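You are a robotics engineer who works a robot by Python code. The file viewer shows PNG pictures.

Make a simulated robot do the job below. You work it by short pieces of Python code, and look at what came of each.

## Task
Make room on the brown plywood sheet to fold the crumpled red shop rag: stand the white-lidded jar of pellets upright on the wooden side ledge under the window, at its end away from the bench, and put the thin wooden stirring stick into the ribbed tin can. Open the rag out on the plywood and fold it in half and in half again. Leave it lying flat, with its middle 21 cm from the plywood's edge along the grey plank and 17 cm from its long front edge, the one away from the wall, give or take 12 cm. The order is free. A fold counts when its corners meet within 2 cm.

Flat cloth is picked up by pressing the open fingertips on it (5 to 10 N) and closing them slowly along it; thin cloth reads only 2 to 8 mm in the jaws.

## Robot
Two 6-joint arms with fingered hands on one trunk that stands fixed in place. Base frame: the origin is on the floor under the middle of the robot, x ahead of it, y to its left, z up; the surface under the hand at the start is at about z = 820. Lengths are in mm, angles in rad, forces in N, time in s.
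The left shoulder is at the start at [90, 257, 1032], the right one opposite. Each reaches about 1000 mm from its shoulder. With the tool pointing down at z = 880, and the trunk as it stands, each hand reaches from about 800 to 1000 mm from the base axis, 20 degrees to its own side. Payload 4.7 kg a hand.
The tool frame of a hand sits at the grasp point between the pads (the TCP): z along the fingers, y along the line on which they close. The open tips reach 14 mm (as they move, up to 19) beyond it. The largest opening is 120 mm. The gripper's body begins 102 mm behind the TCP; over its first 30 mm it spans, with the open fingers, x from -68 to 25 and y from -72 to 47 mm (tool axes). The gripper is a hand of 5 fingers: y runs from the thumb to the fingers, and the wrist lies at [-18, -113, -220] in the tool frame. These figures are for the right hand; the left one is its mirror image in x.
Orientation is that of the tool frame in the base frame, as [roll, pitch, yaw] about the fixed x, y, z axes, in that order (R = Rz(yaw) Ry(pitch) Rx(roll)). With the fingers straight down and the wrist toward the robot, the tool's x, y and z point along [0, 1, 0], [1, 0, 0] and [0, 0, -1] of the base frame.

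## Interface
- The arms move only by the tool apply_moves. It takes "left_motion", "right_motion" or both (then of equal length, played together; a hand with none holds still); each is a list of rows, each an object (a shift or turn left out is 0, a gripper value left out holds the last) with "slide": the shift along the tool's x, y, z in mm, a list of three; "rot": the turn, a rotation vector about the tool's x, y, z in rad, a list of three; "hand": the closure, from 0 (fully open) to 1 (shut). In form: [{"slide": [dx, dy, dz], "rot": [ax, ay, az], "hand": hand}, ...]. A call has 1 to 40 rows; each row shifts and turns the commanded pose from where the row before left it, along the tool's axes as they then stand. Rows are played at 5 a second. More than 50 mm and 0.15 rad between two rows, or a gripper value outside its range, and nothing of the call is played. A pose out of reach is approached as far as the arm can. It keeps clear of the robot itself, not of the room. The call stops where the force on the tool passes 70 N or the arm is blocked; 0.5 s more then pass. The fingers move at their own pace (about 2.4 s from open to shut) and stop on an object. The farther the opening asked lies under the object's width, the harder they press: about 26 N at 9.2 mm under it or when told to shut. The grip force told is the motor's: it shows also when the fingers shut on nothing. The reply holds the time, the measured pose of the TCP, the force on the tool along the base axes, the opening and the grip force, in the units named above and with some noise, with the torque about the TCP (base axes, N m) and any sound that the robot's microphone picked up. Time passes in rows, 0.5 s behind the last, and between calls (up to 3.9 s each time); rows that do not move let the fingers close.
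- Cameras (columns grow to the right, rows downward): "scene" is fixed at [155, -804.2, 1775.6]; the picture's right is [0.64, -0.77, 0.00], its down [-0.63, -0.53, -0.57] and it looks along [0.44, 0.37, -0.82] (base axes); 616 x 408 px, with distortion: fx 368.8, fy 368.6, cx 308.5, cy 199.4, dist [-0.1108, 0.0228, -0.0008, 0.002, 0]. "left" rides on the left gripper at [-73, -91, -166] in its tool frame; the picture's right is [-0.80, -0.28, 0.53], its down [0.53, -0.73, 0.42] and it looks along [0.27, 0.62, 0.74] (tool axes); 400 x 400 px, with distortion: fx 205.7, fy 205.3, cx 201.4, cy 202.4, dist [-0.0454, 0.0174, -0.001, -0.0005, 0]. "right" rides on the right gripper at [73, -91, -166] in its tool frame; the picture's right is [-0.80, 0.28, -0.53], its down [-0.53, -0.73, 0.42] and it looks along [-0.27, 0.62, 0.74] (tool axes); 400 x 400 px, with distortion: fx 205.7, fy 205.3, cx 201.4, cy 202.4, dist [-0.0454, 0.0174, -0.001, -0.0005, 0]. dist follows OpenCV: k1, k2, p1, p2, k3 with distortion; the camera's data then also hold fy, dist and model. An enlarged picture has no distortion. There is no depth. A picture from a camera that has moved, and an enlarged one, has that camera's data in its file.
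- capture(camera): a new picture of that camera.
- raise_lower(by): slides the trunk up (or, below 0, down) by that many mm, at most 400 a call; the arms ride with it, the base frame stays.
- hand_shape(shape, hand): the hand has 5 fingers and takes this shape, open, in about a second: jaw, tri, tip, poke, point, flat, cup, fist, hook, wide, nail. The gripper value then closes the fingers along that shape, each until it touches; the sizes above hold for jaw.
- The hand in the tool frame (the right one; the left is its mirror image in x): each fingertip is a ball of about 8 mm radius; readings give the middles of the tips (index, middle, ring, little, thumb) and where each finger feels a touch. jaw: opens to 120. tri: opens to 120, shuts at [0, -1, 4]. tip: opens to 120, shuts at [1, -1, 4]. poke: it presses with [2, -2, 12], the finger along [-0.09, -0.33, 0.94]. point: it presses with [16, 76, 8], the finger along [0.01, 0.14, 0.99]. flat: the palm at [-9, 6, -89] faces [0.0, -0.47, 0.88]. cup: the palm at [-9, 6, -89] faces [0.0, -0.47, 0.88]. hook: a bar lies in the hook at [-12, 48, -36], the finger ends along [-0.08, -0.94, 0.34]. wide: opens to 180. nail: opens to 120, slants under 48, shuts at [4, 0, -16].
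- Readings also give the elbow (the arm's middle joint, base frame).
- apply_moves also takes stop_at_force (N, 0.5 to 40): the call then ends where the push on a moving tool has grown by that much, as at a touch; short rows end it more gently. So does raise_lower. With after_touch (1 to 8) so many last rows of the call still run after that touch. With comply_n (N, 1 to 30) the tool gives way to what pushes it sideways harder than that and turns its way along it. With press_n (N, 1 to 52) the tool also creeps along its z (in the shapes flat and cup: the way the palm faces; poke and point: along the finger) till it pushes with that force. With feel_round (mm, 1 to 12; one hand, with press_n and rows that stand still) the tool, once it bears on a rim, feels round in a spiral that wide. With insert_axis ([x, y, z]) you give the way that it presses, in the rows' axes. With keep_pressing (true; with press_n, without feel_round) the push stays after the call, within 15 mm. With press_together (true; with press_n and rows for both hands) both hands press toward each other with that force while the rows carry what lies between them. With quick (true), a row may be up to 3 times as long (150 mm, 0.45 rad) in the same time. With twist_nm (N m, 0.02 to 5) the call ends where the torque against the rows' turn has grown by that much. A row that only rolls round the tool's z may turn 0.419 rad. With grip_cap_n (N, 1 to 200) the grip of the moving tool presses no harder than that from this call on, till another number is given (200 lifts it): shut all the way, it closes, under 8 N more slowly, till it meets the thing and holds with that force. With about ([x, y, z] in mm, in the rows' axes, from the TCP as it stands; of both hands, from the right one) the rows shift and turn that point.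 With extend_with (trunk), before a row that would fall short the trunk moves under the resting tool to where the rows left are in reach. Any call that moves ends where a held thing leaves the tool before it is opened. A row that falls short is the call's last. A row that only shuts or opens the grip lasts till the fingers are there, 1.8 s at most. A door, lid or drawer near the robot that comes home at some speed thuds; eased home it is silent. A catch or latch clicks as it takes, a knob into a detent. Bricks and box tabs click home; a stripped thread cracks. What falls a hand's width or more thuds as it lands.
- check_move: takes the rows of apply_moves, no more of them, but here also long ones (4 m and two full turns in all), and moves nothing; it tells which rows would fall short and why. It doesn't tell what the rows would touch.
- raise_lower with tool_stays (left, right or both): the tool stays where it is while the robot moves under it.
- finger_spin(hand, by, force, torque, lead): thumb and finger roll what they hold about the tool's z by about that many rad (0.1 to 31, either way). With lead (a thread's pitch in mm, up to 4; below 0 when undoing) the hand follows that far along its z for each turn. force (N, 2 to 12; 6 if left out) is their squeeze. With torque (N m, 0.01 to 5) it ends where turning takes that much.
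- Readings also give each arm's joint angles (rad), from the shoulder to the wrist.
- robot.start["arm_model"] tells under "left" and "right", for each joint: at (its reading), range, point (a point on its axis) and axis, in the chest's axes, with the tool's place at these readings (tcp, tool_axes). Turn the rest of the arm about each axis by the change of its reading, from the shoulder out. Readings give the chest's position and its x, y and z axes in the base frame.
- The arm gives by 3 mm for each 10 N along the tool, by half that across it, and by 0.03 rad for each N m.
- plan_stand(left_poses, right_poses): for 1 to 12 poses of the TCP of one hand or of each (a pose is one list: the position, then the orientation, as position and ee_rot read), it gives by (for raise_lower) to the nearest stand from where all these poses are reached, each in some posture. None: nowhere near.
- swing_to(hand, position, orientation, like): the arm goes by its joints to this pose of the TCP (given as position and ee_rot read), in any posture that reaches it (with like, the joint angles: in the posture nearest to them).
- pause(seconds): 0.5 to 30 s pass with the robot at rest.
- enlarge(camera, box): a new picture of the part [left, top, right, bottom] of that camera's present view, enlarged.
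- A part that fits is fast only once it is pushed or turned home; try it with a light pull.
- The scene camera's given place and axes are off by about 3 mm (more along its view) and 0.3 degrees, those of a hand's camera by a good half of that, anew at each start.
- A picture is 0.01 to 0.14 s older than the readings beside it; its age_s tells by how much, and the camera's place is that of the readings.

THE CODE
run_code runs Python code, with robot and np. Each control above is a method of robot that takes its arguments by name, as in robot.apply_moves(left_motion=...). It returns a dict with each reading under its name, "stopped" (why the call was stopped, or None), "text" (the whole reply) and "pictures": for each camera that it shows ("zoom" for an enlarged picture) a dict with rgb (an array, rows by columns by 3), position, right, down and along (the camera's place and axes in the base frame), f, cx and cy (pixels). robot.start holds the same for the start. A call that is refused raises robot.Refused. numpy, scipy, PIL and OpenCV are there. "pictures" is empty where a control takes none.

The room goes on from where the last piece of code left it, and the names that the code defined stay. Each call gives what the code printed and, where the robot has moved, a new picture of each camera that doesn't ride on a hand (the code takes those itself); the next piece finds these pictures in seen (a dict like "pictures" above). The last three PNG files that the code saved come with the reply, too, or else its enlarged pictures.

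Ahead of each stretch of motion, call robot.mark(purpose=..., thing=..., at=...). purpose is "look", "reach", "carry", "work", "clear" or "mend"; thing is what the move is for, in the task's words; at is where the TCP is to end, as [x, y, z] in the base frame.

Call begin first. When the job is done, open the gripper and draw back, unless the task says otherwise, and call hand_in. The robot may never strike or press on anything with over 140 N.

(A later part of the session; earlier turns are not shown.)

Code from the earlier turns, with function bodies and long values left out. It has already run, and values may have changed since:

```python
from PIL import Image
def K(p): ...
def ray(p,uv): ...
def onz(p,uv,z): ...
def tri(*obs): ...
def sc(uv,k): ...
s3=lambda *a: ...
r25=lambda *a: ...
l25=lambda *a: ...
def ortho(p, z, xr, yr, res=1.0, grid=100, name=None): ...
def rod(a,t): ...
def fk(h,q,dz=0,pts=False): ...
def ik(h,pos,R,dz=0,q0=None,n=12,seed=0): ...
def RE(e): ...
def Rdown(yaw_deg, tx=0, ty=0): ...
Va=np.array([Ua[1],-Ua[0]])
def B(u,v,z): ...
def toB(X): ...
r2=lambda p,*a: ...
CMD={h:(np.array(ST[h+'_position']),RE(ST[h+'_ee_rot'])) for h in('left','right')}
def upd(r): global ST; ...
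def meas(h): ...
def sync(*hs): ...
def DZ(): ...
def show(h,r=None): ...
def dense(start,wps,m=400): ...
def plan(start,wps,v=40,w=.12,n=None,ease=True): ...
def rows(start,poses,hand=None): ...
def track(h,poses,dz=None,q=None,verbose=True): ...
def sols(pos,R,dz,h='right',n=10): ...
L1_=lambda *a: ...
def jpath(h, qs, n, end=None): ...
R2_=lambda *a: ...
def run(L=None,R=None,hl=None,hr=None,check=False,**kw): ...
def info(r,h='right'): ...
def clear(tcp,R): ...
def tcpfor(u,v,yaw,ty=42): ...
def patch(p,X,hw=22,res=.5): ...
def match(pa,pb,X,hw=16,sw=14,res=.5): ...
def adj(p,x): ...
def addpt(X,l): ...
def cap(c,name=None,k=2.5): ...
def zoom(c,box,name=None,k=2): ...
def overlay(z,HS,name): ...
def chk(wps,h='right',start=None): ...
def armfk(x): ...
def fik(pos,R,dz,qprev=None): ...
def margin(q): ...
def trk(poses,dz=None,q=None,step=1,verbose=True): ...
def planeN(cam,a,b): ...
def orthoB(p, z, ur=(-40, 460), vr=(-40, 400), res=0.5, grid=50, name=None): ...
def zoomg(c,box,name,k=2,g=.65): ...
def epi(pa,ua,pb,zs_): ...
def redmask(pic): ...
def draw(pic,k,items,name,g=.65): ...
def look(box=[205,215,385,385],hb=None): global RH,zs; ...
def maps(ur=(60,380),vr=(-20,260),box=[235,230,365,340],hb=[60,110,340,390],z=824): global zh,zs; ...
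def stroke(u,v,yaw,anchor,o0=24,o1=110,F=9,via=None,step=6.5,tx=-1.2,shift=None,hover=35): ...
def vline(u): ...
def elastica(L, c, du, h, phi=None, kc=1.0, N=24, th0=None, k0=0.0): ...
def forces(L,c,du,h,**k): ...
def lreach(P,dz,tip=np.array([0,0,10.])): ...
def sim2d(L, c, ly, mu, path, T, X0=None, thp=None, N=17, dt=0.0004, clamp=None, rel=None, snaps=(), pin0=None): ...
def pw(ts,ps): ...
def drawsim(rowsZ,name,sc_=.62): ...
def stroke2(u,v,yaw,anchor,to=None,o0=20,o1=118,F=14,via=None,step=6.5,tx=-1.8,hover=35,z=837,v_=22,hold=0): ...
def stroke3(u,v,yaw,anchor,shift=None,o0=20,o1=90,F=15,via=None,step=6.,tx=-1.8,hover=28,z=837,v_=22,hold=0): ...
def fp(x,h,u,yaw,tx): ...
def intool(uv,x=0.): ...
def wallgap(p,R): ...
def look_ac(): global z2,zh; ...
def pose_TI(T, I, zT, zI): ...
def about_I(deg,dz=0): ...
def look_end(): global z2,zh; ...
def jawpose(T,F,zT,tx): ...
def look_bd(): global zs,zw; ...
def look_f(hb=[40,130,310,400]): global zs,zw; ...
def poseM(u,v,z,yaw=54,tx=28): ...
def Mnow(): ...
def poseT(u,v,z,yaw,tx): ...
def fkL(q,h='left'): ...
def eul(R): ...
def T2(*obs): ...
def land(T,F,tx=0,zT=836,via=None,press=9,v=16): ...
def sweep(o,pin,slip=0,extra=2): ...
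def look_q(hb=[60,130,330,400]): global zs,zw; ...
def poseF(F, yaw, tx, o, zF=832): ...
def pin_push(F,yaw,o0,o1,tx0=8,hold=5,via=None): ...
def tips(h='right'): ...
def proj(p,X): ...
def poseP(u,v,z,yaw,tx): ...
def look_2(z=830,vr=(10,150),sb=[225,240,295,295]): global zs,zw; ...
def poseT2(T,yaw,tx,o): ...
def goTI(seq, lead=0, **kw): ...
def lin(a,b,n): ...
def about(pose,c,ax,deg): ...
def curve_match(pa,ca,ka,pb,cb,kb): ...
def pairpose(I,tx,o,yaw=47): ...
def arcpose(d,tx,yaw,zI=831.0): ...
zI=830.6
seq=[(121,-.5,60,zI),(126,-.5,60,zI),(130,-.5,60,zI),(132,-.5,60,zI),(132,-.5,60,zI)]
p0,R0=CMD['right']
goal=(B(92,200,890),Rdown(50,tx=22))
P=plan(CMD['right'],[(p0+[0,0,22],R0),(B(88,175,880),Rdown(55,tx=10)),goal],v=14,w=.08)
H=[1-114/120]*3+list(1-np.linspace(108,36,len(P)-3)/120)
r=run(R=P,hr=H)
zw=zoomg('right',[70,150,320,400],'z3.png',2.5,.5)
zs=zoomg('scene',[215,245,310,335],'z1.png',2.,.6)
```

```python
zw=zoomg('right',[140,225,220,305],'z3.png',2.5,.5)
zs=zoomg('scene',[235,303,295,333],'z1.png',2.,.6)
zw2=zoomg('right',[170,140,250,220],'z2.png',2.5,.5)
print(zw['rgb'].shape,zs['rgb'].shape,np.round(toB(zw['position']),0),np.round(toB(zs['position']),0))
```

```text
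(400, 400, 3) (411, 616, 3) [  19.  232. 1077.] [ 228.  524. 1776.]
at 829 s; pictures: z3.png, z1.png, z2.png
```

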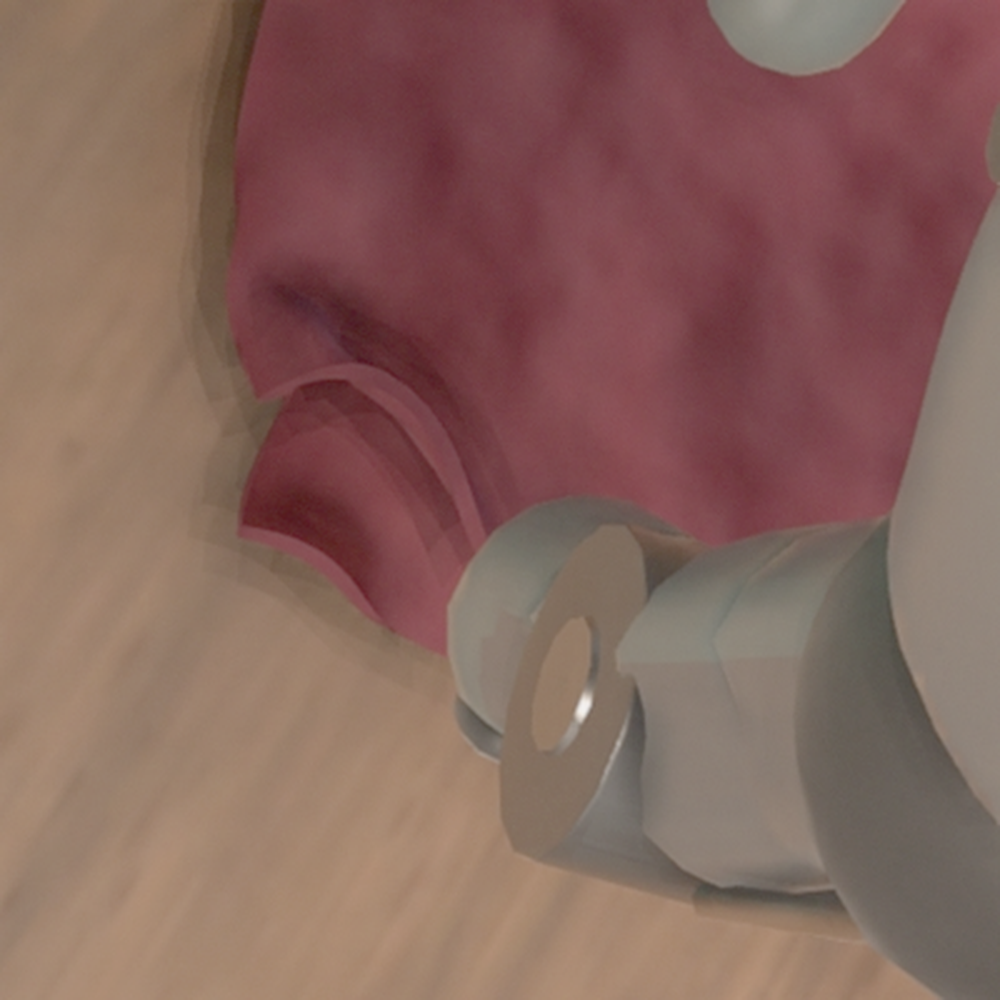

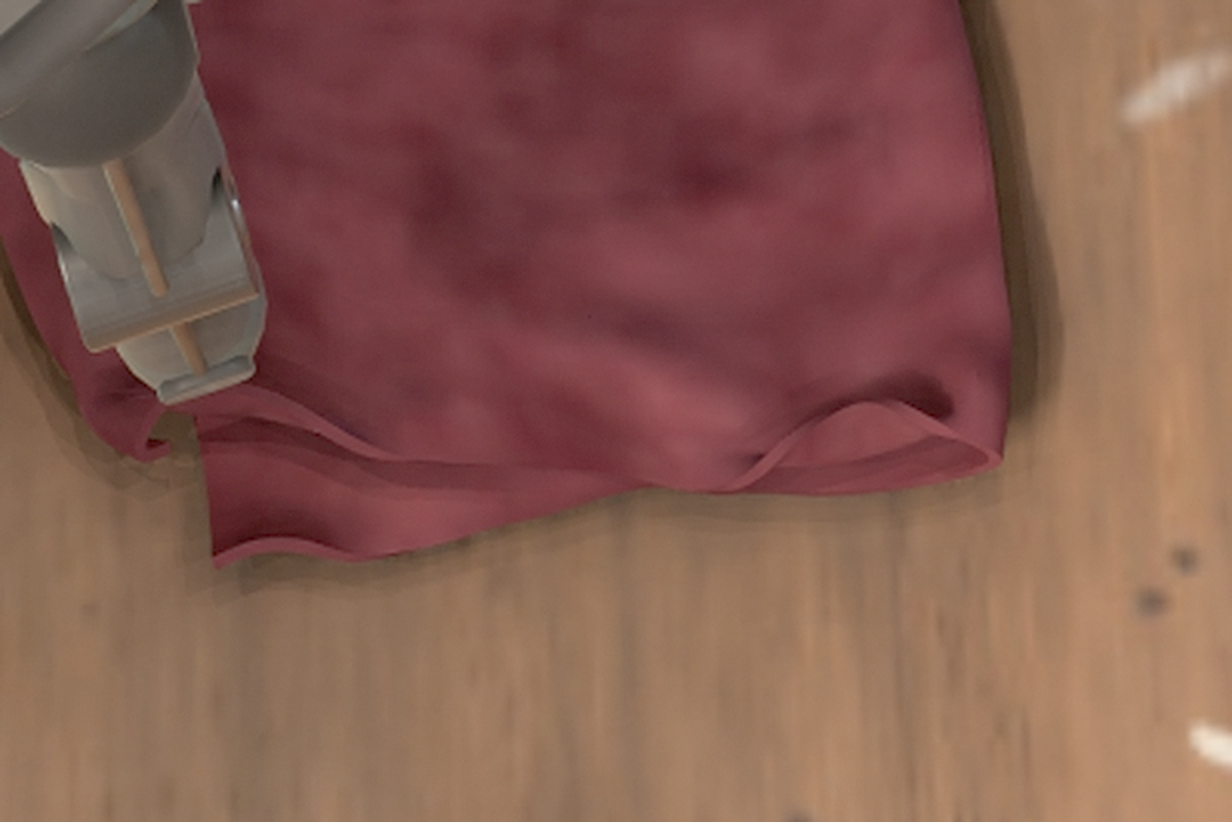

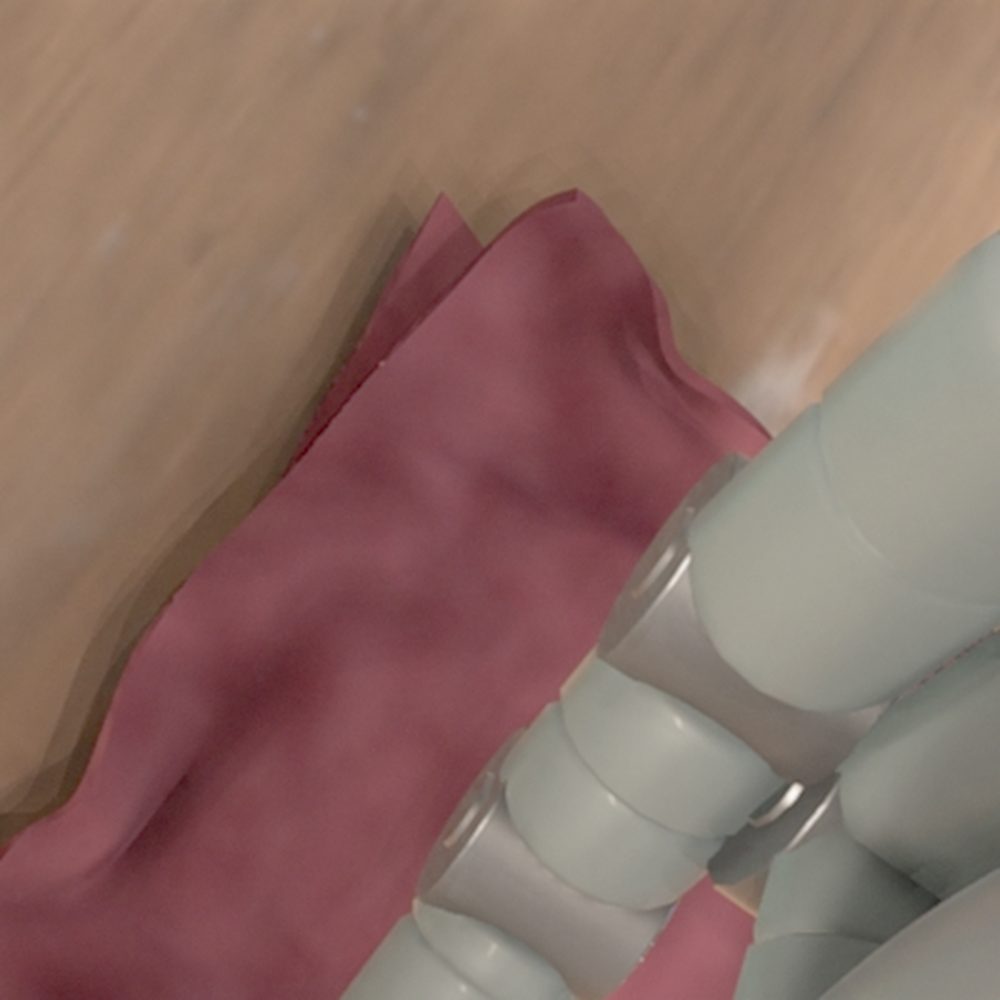

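```python
print('C',T2((zw,(240,535),2.5),(zs,(215,566),2)))
print('A',T2((zw,(258,400),2.5),(zs,(168,448),2)), T2((zw,(258,400),2.5),(zs,(145,458),2)))
print('Cedge',T2((zw,(310,555),2.5),(zs,(290,545),2)),T2((zw,(385,625),2.5),(zs,(360,560),2)))
print('Aedge',T2((zw,(350,372),2.5),(zs,(190,400),2)),T2((zw,(450,470),2.5),(zs,(300,415),2)))
for nm,p,uv,k in [('D',zw2,(443,193),2.5),('B',zw2,(578,190),2.5),('HR',zs,(1002,460),2),('C',zs,(215,566),2),('Cw',zw,(240,535),2.5)]:
    print(nm,[np.round(toB(onz(p,np.array(uv)/k,z)),1) for z in (825,835,845)])
```

```text
C (array([ 86.1, 241.5, 828.4]), [0.4, 0.4])
A (array([ 79.9, 229.2, 833.8]), [2.0, 2.0]) (array([ 78.2, 230.1, 837.1]), [0.7, 0.7])
Cedge (array([ 94.5, 239.1, 824.7]), [1.1, 1.1]) (array([104. , 241.4, 825.8]), [0.3, 0.3])
Aedge (array([ 83.9, 223.6, 837.8]), [0.7, 0.7]) (array([ 97.7, 226.1, 836.5]), [0.5, 0.5])
D [array([ 53.6,  84.5, 825. ]), array([ 52.2,  90.4, 835. ]), array([ 50.8,  96.3, 845. ])]
B [array([ 66. ,  72.7, 825. ]), array([ 64.2,  79. , 835. ]), array([ 62.3,  85.3, 845. ])]
HR [array([185.6, 235.6, 825. ]), array([186. , 238.6, 835. ]), array([186.5, 241.6, 845. ])]
C [array([ 85.8, 240.1, 825. ]), array([ 87.3, 243.1, 835. ]), array([ 88.8, 246.1, 845. ])]
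Cw [array([ 86.7, 241.9, 825. ]), array([ 84. , 241.5, 835. ]), array([ 81.3, 241.1, 845. ])]
at 829 s; pictures: none, as the robot has not moved
```

```python
ax=np.array([np.sin(np.radians(7)),np.cos(np.radians(7))])
Ip=np.array([114.,213.5])
def TI(s,zT,zI=830.6,I=None):
    I=Ip if I is None else I
    return pose_TI(I+ax*s,I,zT,zI)
p,R,o=TI(46,830.6);print(o,np.round(toB(p),1))
robot.mark(purpose='reach',thing='red shop rag',at=[float(x) for x in p])
P=plan(CMD['right'],[(p+[0,0,22],R),(p+[0,0,2],R)],v=10,w=.08)+[(p,R)]
print(len(P))
r=run(R=P,hr=1-o/120);info(r);print(np.round(tips()[[0,4]],1))
zw=zoomg('right',[130,205,250,325],'z3.png',2.5,.5)
zs=zoomg('scene',[225,290,300,340],'z1.png',2.,.6)
```

```text
27.99999999999997 [117.  235.5 834.4]
12
EXTRA {'right_touch': [None, None, None, None, [3.7, -27.2, 14.7]], "right joints allow a turn about the tool's z of": [2.967, -1.571]}
right pos [ 282.1 -518.1  835.8] B [116.11 234.76 835.8 ] cmd-meas [ 0.11 -1.16 -1.4 ] rot err 0.011 F [0.5, -0.8, 5.2] open 27.3 grip 0.1 q [-0.47, 0.86, 0.0, 1.71, 1.52, -0.9, -1.28] dz 441 stopped None
['right_ft_torque: [0.09, -0.11, -0.02]', 'right_fingertips: [[0.0, 20.5, 3.9], [-10.4, -5.5, -55.7], [-29.3, -8.3, -65.9], [-43.4, -10.3, -72.7], [0.0, -23.4, 3.9]]', 'right_touch: [-, -, -, -, [3.7, -27.2, 14.7]]']
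[[113.7 214.4 832.1]
 [118.9 258.  831.7]]
at 832 s; pictures: scene, z3.png, z1.png
```

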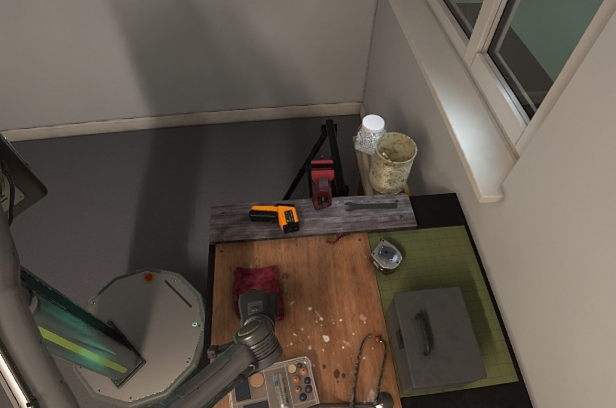

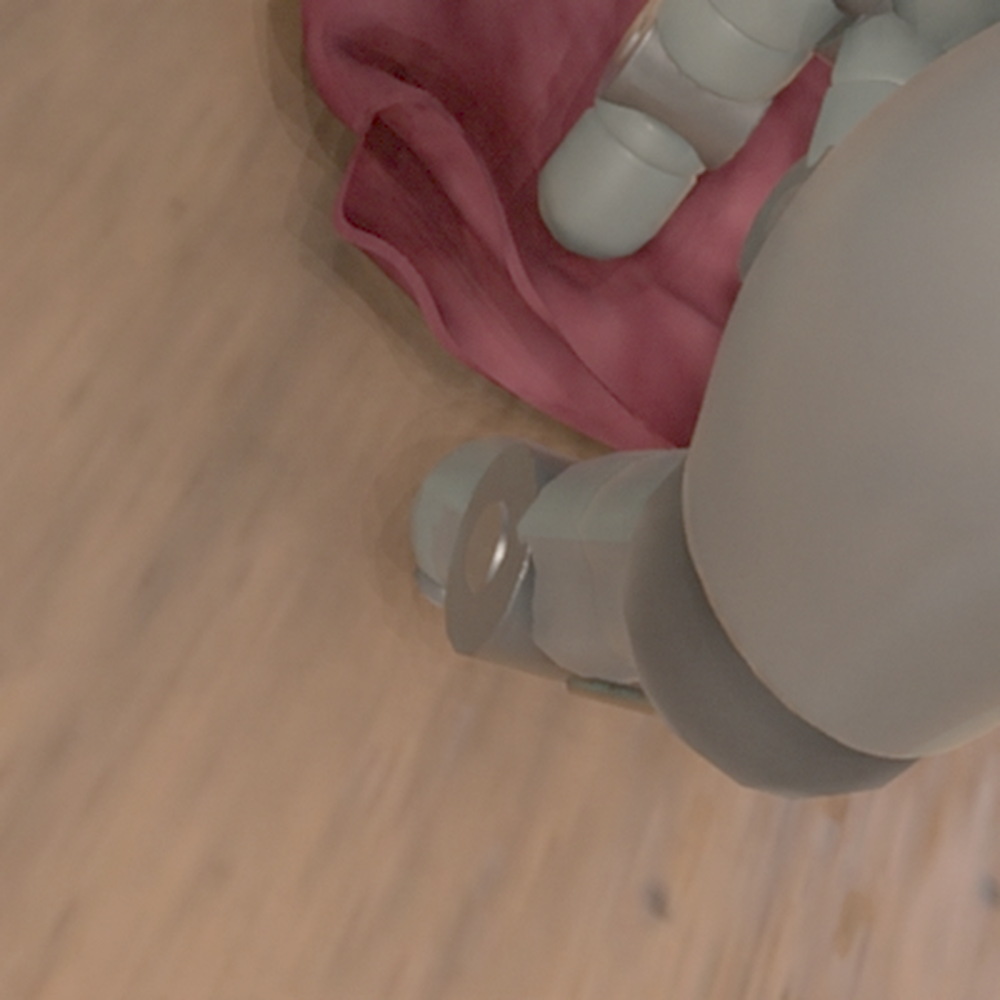

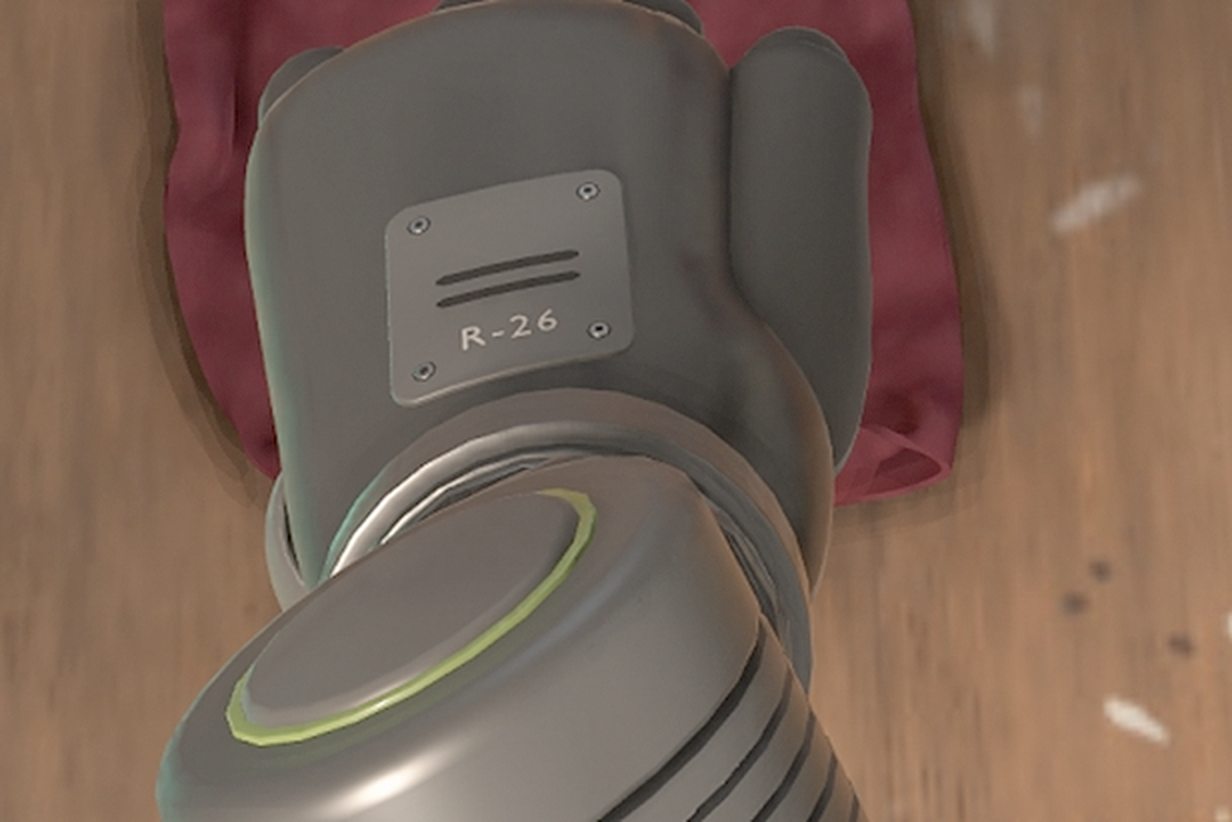

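```python
print(np.round(toB(zw['position']),1))
for nm,uv in [('C',(343,235)),('e1',(450,348)),('e2',(520,397)),('e3',(600,440)),('Ae',(545,318)),('shC',(305,290)),('sh2',(480,405))]:
    print(nm,[np.round(toB(onz(zw,np.array(uv)/2.5,z)),1) for z in (820,828,834,840)])
zw=zoomg('right',[155,220,222,287],'z3.png',2.5,.4)
```

```text
[ 53.7 335.6 999.5]
C [array([ 89.7, 233.2, 820. ]), array([ 88.1, 237.8, 828. ]), array([ 86.9, 241.2, 834. ]), array([ 85.7, 244.6, 840. ])]
e1 [array([108.5, 237. , 820. ]), array([106.1, 241.4, 828. ]), array([104.3, 244.7, 834. ]), array([102.4, 248. , 840. ])]
e2 [array([119.6, 236.7, 820. ]), array([116.6, 241.1, 828. ]), array([114.4, 244.4, 834. ]), array([112.2, 247.7, 840. ])]
e3 [array([131.8, 234.9, 820. ]), array([128.3, 239.4, 828. ]), array([125.7, 242.8, 834. ]), array([123.1, 246.1, 840. ])]
Ae [array([118. , 225.5, 820. ]), array([115.1, 230.4, 828. ]), array([113. , 234.1, 834. ]), array([110.8, 237.7, 840. ])]
shC [array([ 89.2, 242.2, 820. ]), array([ 87.6, 246.3, 828. ]), array([ 86.5, 249.5, 834. ]), array([ 85.3, 252.6, 840. ])]
sh2 [array([115.3, 240.8, 820. ]), array([112.6, 245.1, 828. ]), array([110.5, 248.2, 834. ]), array([108.4, 251.4, 840. ])]
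at 832 s; pictures: z3.png
```

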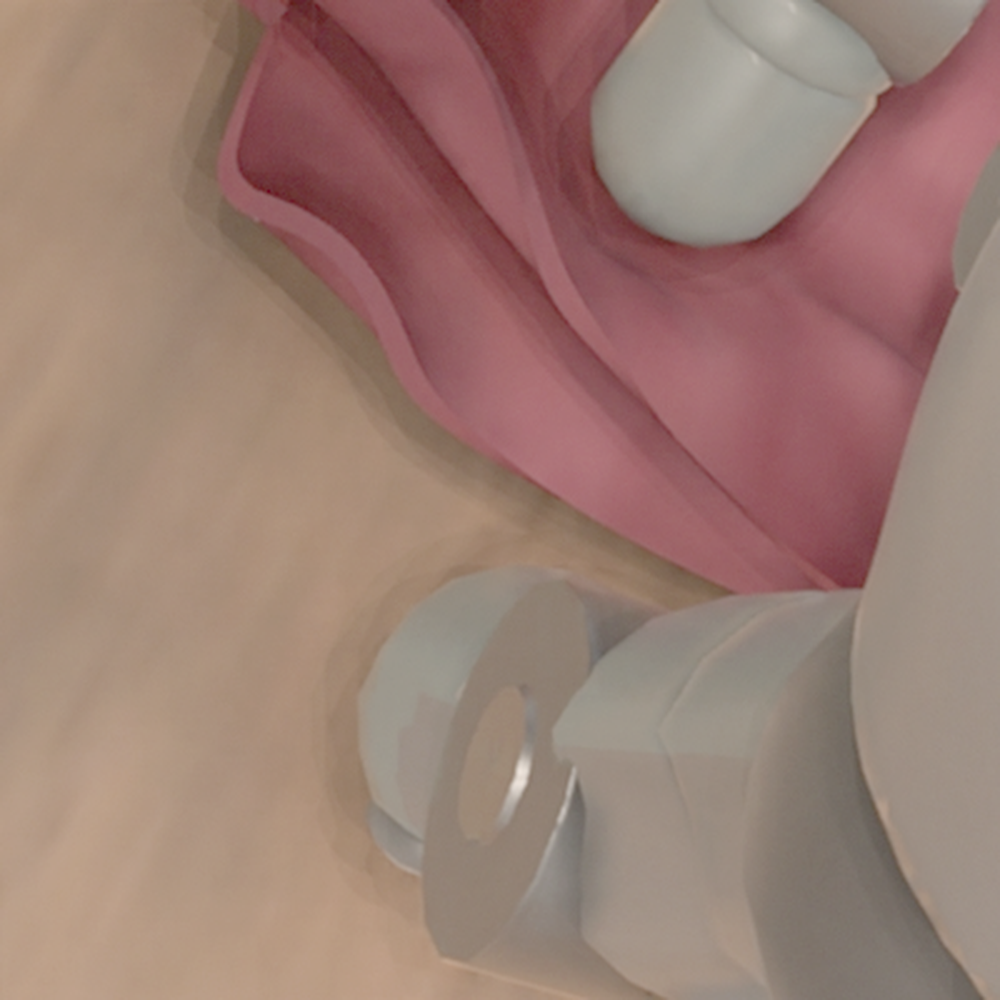

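```python
robot.mark(purpose='work',thing='red shop rag',at=[float(x) for x in B(116,228,836)])
Ip=np.array([113.7,213.5])
S=[(46,831.6,830.2),(42,831.7,829.8),(38,831.8,829.6),(36,831.8,829.6)]
Q=[TI(*s) for s in S]
r=run(R=[(q[0],q[1]) for q in Q],hr=[1-q[2]/120 for q in Q]);info(r);print(np.round(tips()[[0,4]],1))
zw=zoomg('right',[155,210,232,287],'z3.png',2.5,.4)
```

```text
EXTRA {"right joints allow a turn about the tool's z of": [2.967, -1.396]}
right pos [ 285.  -515.8  833.4] B [116.53 231.08 833.4 ] cmd-meas [0.22 0.88 1.04] rot err 0.011 F [1.1, 1.2, 1.8] open 20.4 grip 3.9 q [-0.45, 0.85, 0.0, 1.75, 1.4, -0.94, -1.18] dz 440 stopped None
['right_ft_torque: [0.0, 0.01, -0.04]', 'right_fingertips: [[2.0, 8.3, 2.3], [-10.4, -3.8, -59.8], [-29.2, -9.2, -70.0], [-43.1, -8.5, -76.6], [1.8, -9.3, 0.0]]']
[[113.6 223.2 830.7]
 [115.9 240.5 833.9]]
at 834 s; pictures: scene, z3.png
```

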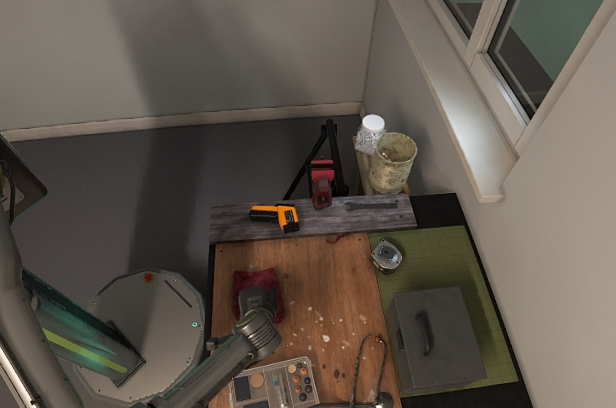

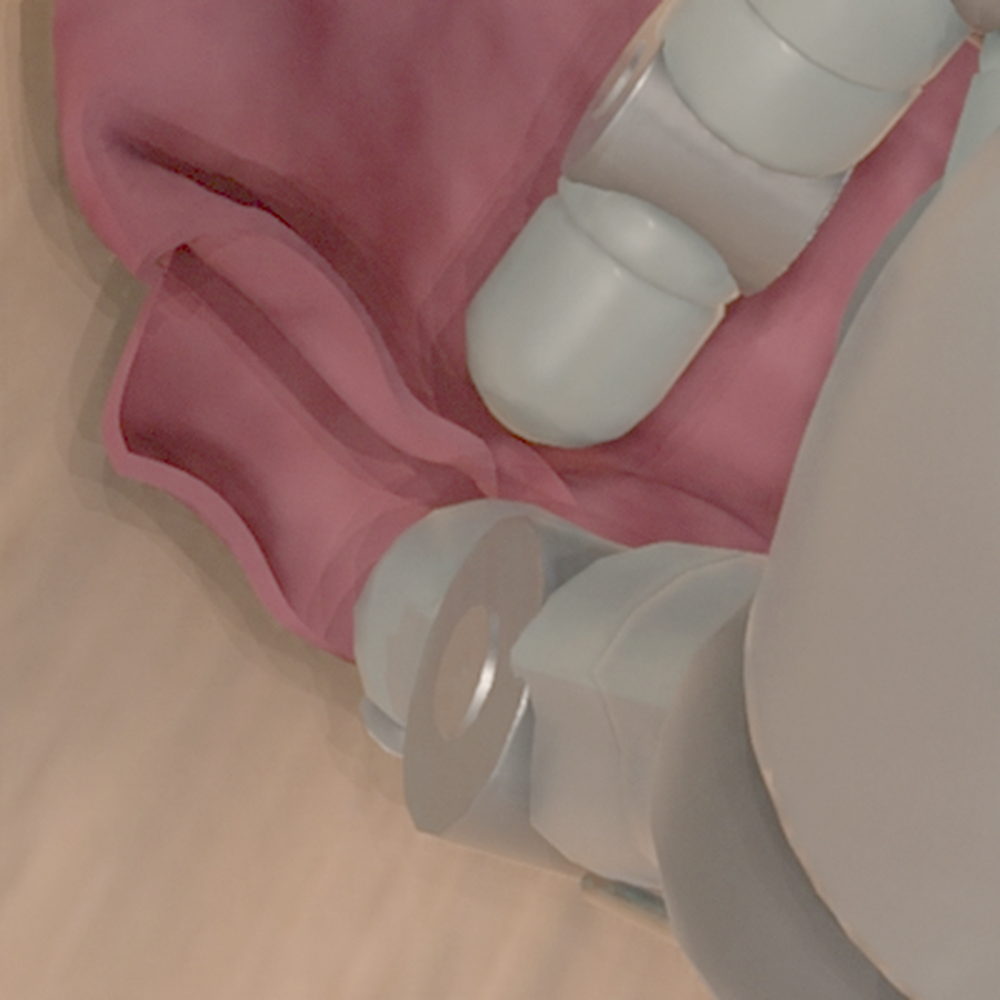

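```python
r=upd(robot.pause(seconds=.5));info(r);print(r['right_opening'],r['right_grip_force'] if 'right_grip_force' in r else '');print(np.round(tips()[[0,4]],1))
zw=zoomg('right',[150,210,230,290],'z3.png',2.5,.4)
```

```text
['right_ft_torque: [0.02, -0.03, -0.01]', 'right_fingertips: [[2.1, 11.0, 3.1], [-10.5, -3.9, -61.9], [-31.1, -8.1, -70.9], [-43.0, -9.2, -78.5], [-0.5, -15.1, 3.5]]']
14.6 
[[112.1 221.5 831.6]
 [117.8 247.1 832.6]]
at 834 s; pictures: scene, z3.png
```

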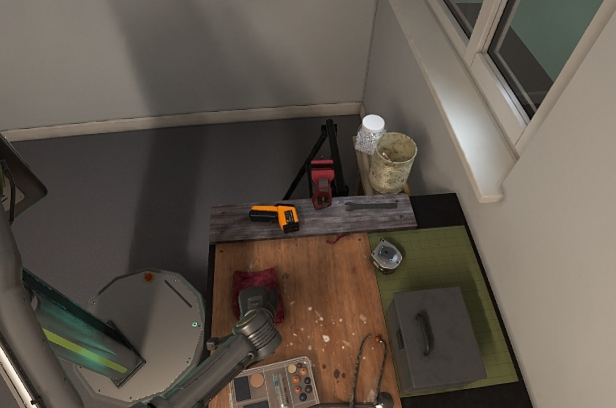

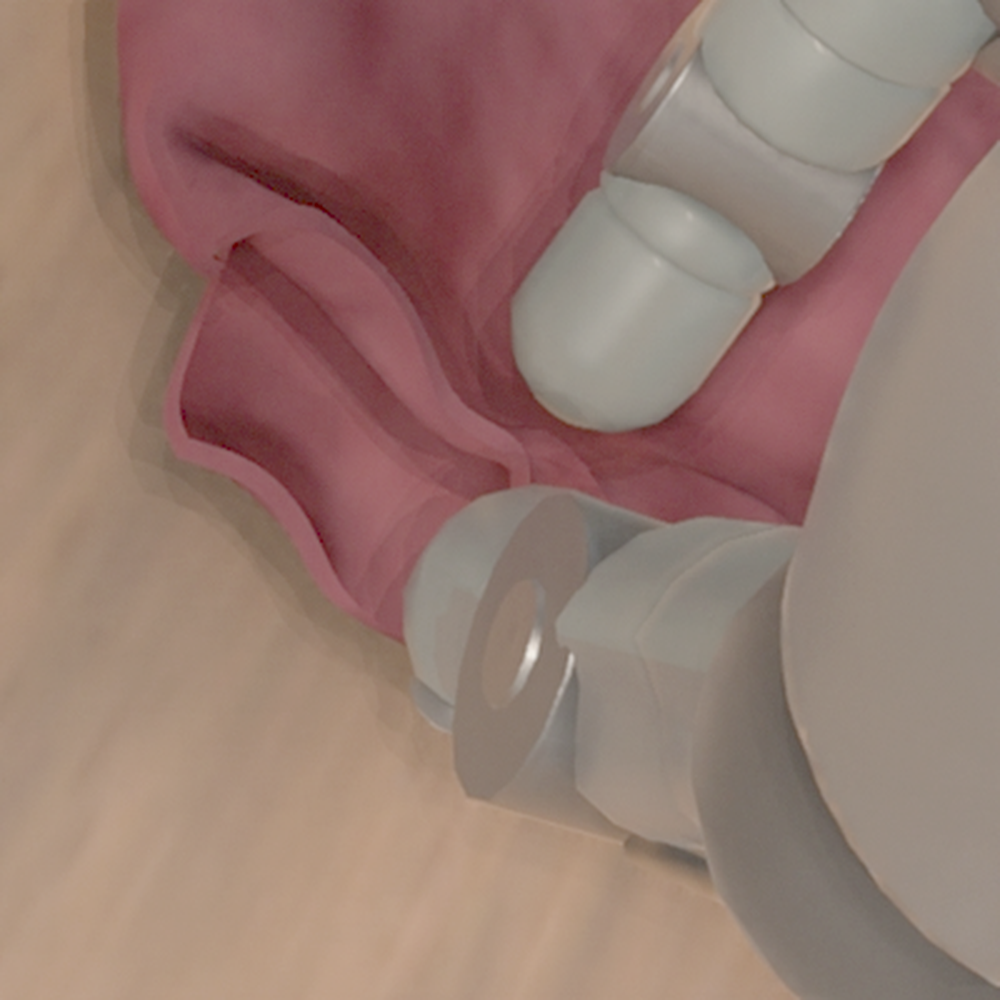

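```python
sync('right');p0,R0=CMD['right']
goal=(B(99,214,872),Rdown(52,tx=20))
robot.mark(purpose='mend',thing='red shop rag',at=[float(x) for x in goal[0]])
P=plan(CMD['right'],[(p0+[0,0,18],R0),goal],v=10,w=.08);print(len(P))
H=[1-18/120]*3+[1-30/120]*(len(P)-3)
r=run(R=P,hr=H);info(r);print(np.round(tips()[[0,4]],1))
zw=zoomg('right',[135,215,225,305],'z3.png',2.5,.45)
zs=zoomg('scene',[235,303,295,338],'z1.png',2.,.6)
```

```text
8
EXTRA {"right joints allow a turn about the tool's z of": [2.793, -1.047]}
right pos [ 285.3 -491.5  872.1] B [ 99.56 213.69 872.1 ] cmd-meas [-0.62  0.18 -0.1 ] rot err 0.005 F [-0.4, -0.1, 0.2] open 28.6 grip 0.0 q [-0.37, 0.79, 0.0, 2.01, 0.94, -1.31, -0.74] dz 441 stopped None
['right_ft_torque: [0.01, 0.02, 0.04]', 'right_fingertips: [[0.2, 23.0, 5.7], [-9.1, -4.4, -56.3], [-30.4, -9.0, -66.2], [-42.4, -10.4, -72.4], [0.2, -24.0, 4.1]]']
[[ 97.  194.3 858.8]
 [102.2 237.5 876.6]]
at 836 s; pictures: scene, z3.png, z1.png
```

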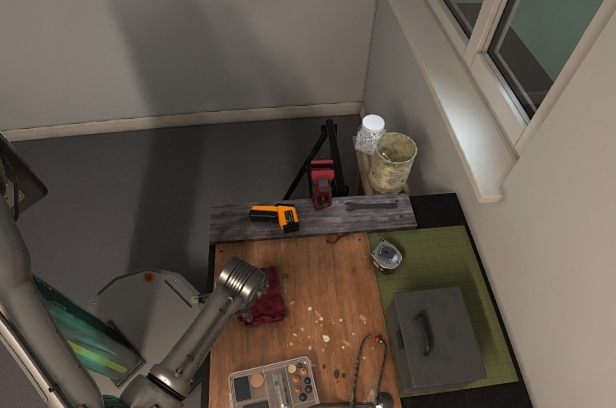

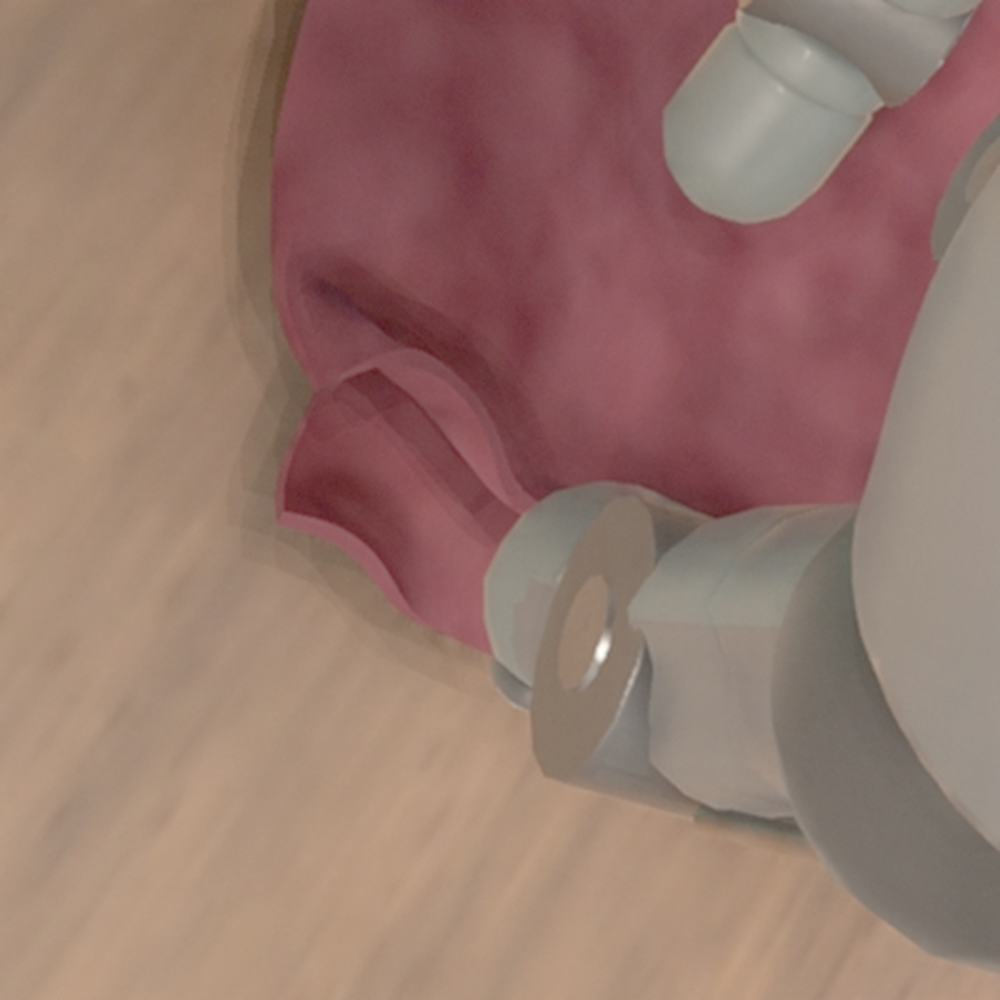

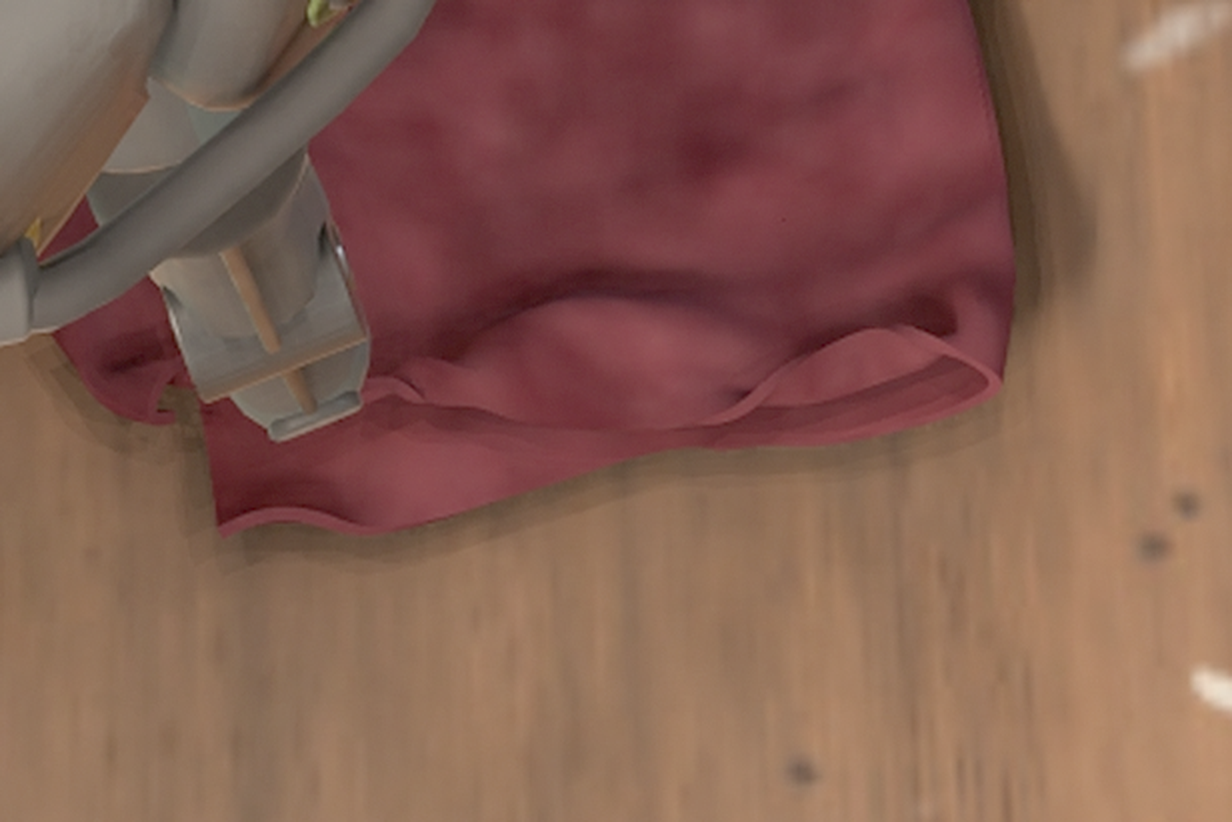

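```python
print('C',T2((zw,(280,522),2.5),(zs,(222,535),2)))
print('lip',T2((zw,(330,530),2.5),(zs,(275,513),2)),T2((zw,(360,553),2.5),(zs,(305,514),2)),T2((zw,(412,615),2.5),(zs,(368,533),2)))
print('A',T2((zw,(318,388),2.5),(zs,(170,420),2)),'Alip',T2((zw,(400,355),2.5),(zs,(185,372),2)),T2((zw,(520,498),2.5),(zs,(375,385),2)))
for nm,uv in [('Alip',(410,355)),('Alip2',(475,405)),('Alip3',(510,490)),('lip',(345,540))]:
    print(nm,[np.round(toB(onz(zw,np.array(uv)/2.5,z)),1) for z in (828,834,840)])
print(np.round(toB(zw['position']),1))
```

```text
C (array([ 87.9, 245.8, 834.3]), [0.0, 0.0])
lip (array([ 93.7, 243.2, 831. ]), [0.6, 0.6]) (array([ 97.6, 243.4, 830.8]), [0.4, 0.4]) (array([105.6, 245.8, 830. ]), [0.1, 0.1])
A (array([ 82. , 233.7, 841.4]), [0.7, 0.7]) Alip (array([ 85. , 228.2, 845.8]), [0.5, 0.5]) (array([106.8, 230.1, 835.9]), [0.9, 0.9])
Alip [array([ 90.6, 225.3, 828. ]), array([ 89.1, 225.9, 834. ]), array([ 87.5, 226.6, 840. ])]
Alip2 [array([ 99.4, 225.4, 828. ]), array([ 97.6, 226.1, 834. ]), array([ 95.8, 226.7, 840. ])]
Alip3 [array([107.7, 230.2, 828. ]), array([105.7, 230.7, 834. ]), array([103.7, 231.2, 840. ])]
lip [array([ 96.1, 243.5, 828. ]), array([ 94.4, 243.7, 834. ]), array([ 92.7, 243.9, 840. ])]
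[  31.2  250.2 1057.1]
at 836 s; pictures: none, as the robot has not moved
```

```python
Ip=np.array([93.5,217.5]);ax=np.array([np.sin(np.radians(5)),np.cos(np.radians(5))])
p,R,o=TI(42,832.4,830.0);print(o,np.round(toB(p),1))
robot.mark(purpose='reach',thing='red shop rag',at=[float(x) for x in p])
dv=np.r_[Va,0]
P=plan(CMD['right'],[(p+[0,0,18]-3*dv,R),(p+[0,0,2],R)],v=9,w=.08)+[(p,R)]
print(len(P))
r=run(R=P,hr=1-o/120);info(r);print(np.round(tips()[[0,4]],1))
zw=zoomg('right',[150,210,230,290],'z3.png',2.5,.4)
```

```text
24.068515543099437 [ 95.5 237.4 834.9]
9
EXTRA {"right joints allow a turn about the tool's z of": [2.793, -1.571]}
right pos [ 268.1 -503.5  835.3] B [ 95.88 234.34 835.3 ] cmd-meas [-2.4  -1.91 -0.35] rot err 0.007 F [-0.8, 2.5, 6.8] open 26.9 grip 0.0 q [-0.5, 0.84, 0.0, 1.8, 1.36, -0.91, -1.12] dz 441 stopped None
['right_ft_torque: [0.18, -0.09, 0.07]', 'right_fingertips: [[-0.2, 19.2, 4.2], [-9.1, -4.4, -56.3], [-28.8, -8.0, -64.7], [-43.7, -10.5, -73.4], [0.3, -20.6, 3.2]]']
[[ 94.4 215.4 830.1]
 [ 97.5 255.  833.2]]
at 839 s; pictures: scene, z3.png
```

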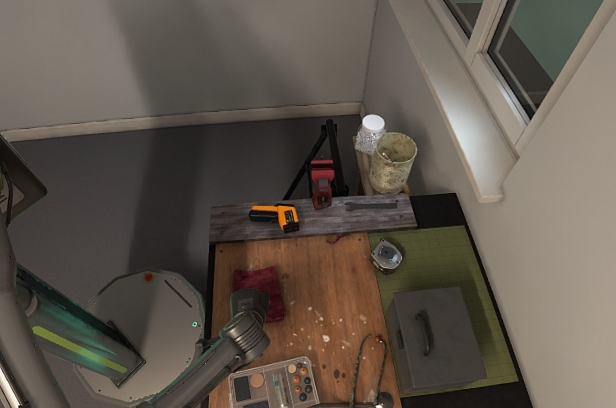

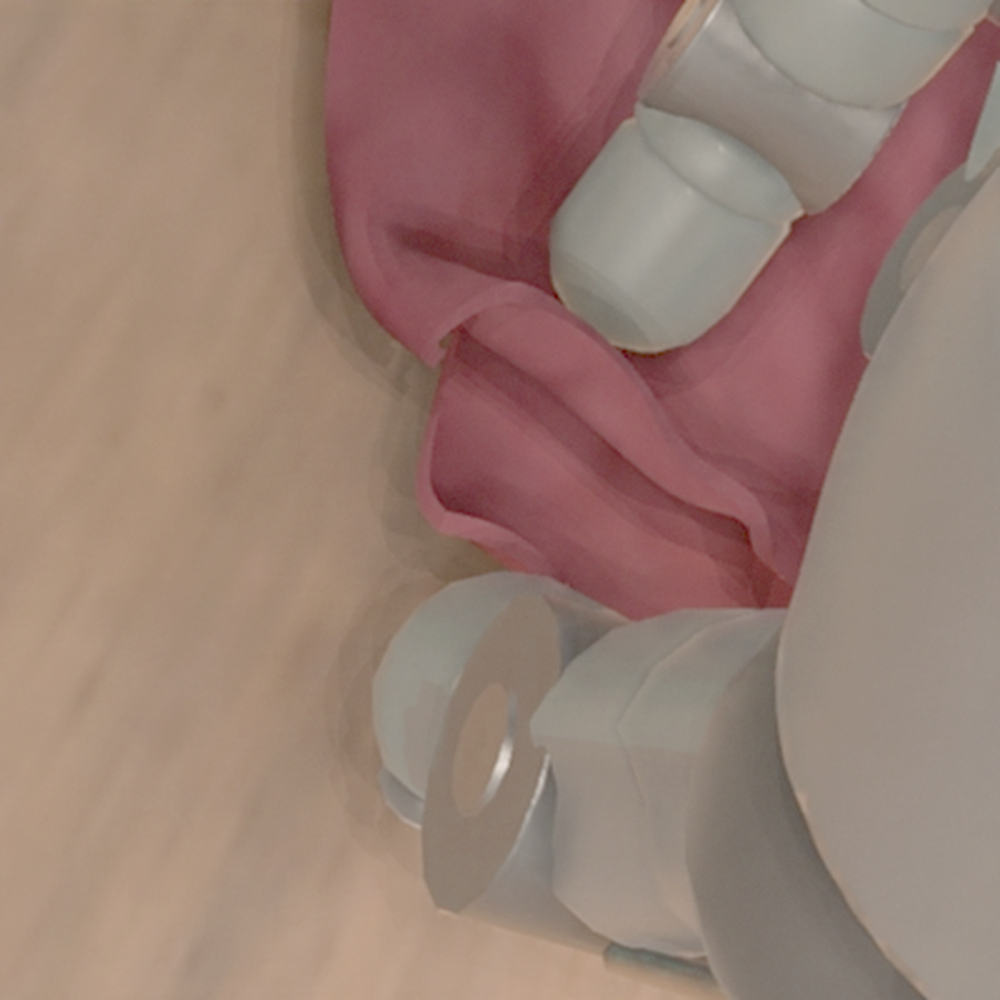

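```python
for nm,uv in [('C',(442,530)),('lip',(500,535))]:
    print(nm,[np.round(toB(onz(zw,np.array(uv)/2.5,z)),1) for z in (828,834,840)])
t=tips();Ip=t[0][:2].copy();ax=(t[4][:2]-Ip);ax/=np.linalg.norm(ax)
robot.mark(purpose='work',thing='red shop rag',at=[float(x) for x in B(95,226,838)])
S=[(39,832.3,829.8),(35.5,832.3,829.8),(32.5,832.8,829.8),(30,834,829.8)]
Q=[TI(*s) for s in S]
r=run(R=[(q[0],q[1]) for q in Q],hr=[1-(q[2]+1)/120 for q in Q],grip_cap_n=200);info(r);print(np.round(tips()[[0,4]],1))
zw=zoomg('right',[150,210,230,290],'z3.png',2.5,.4)
```

```text
C [array([ 88.7, 245.4, 828. ]), array([ 86.7, 248. , 834. ]), array([ 84.7, 250.6, 840. ])]
lip [array([ 93.2, 242.9, 828. ]), array([ 91.1, 245.7, 834. ]), array([ 88.9, 248.4, 840. ])]
EXTRA {"right joints allow a turn about the tool's z of": [2.793, -1.396]}
right pos [ 273.3 -498.8  834.4] B [ 96.24 227.33 834.4 ] cmd-meas [-1.57 -0.86  1.15] rot err 0.005 F [-1.6, -0.9, 4.5] open 13.5 grip 7.2 q [-0.47, 0.81, 0.0, 1.85, 1.19, -0.99, -0.97] dz 442 stopped None
['right_ft_torque: [0.05, 0.01, 0.02]', 'right_fingertips: [[2.1, 7.5, 1.9], [-10.2, -3.8, -67.7], [-29.2, -7.9, -75.2], [-42.6, -9.5, -81.0], [0.8, -8.5, 1.0]]']
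[[ 93.6 220.4 831.5]
 [ 96.1 235.9 834.6]]
at 840 s; pictures: scene, z3.png
```

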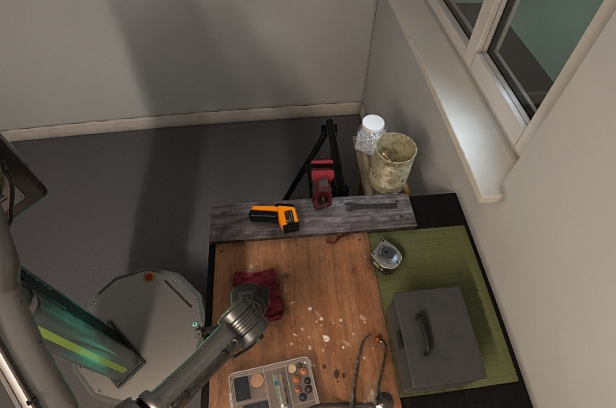

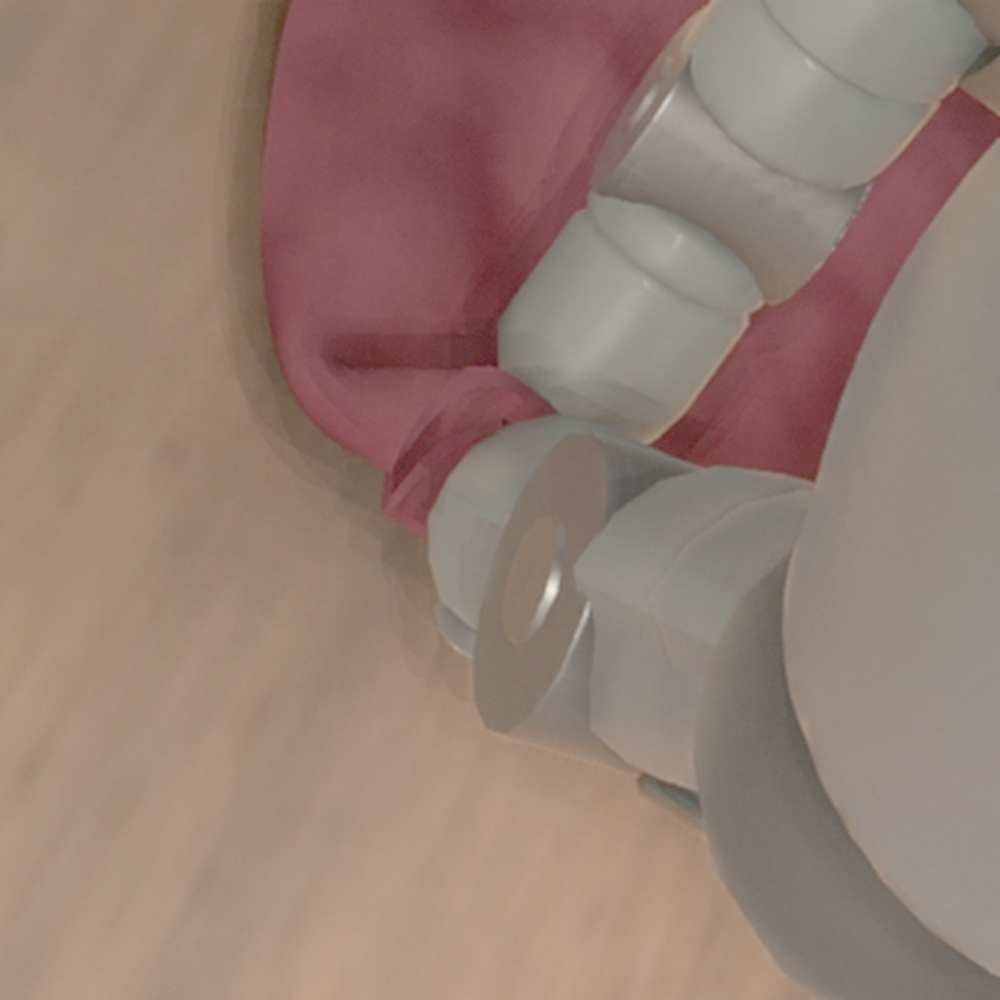

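```python
zw=zoomg('right',[170,228,215,273],'z3.png',2.5,.4)
zs=zoomg('scene',[220,290,295,335],'z1.png',2.,.6)
```

```text
at 840 s; pictures: z3.png, z1.png
```

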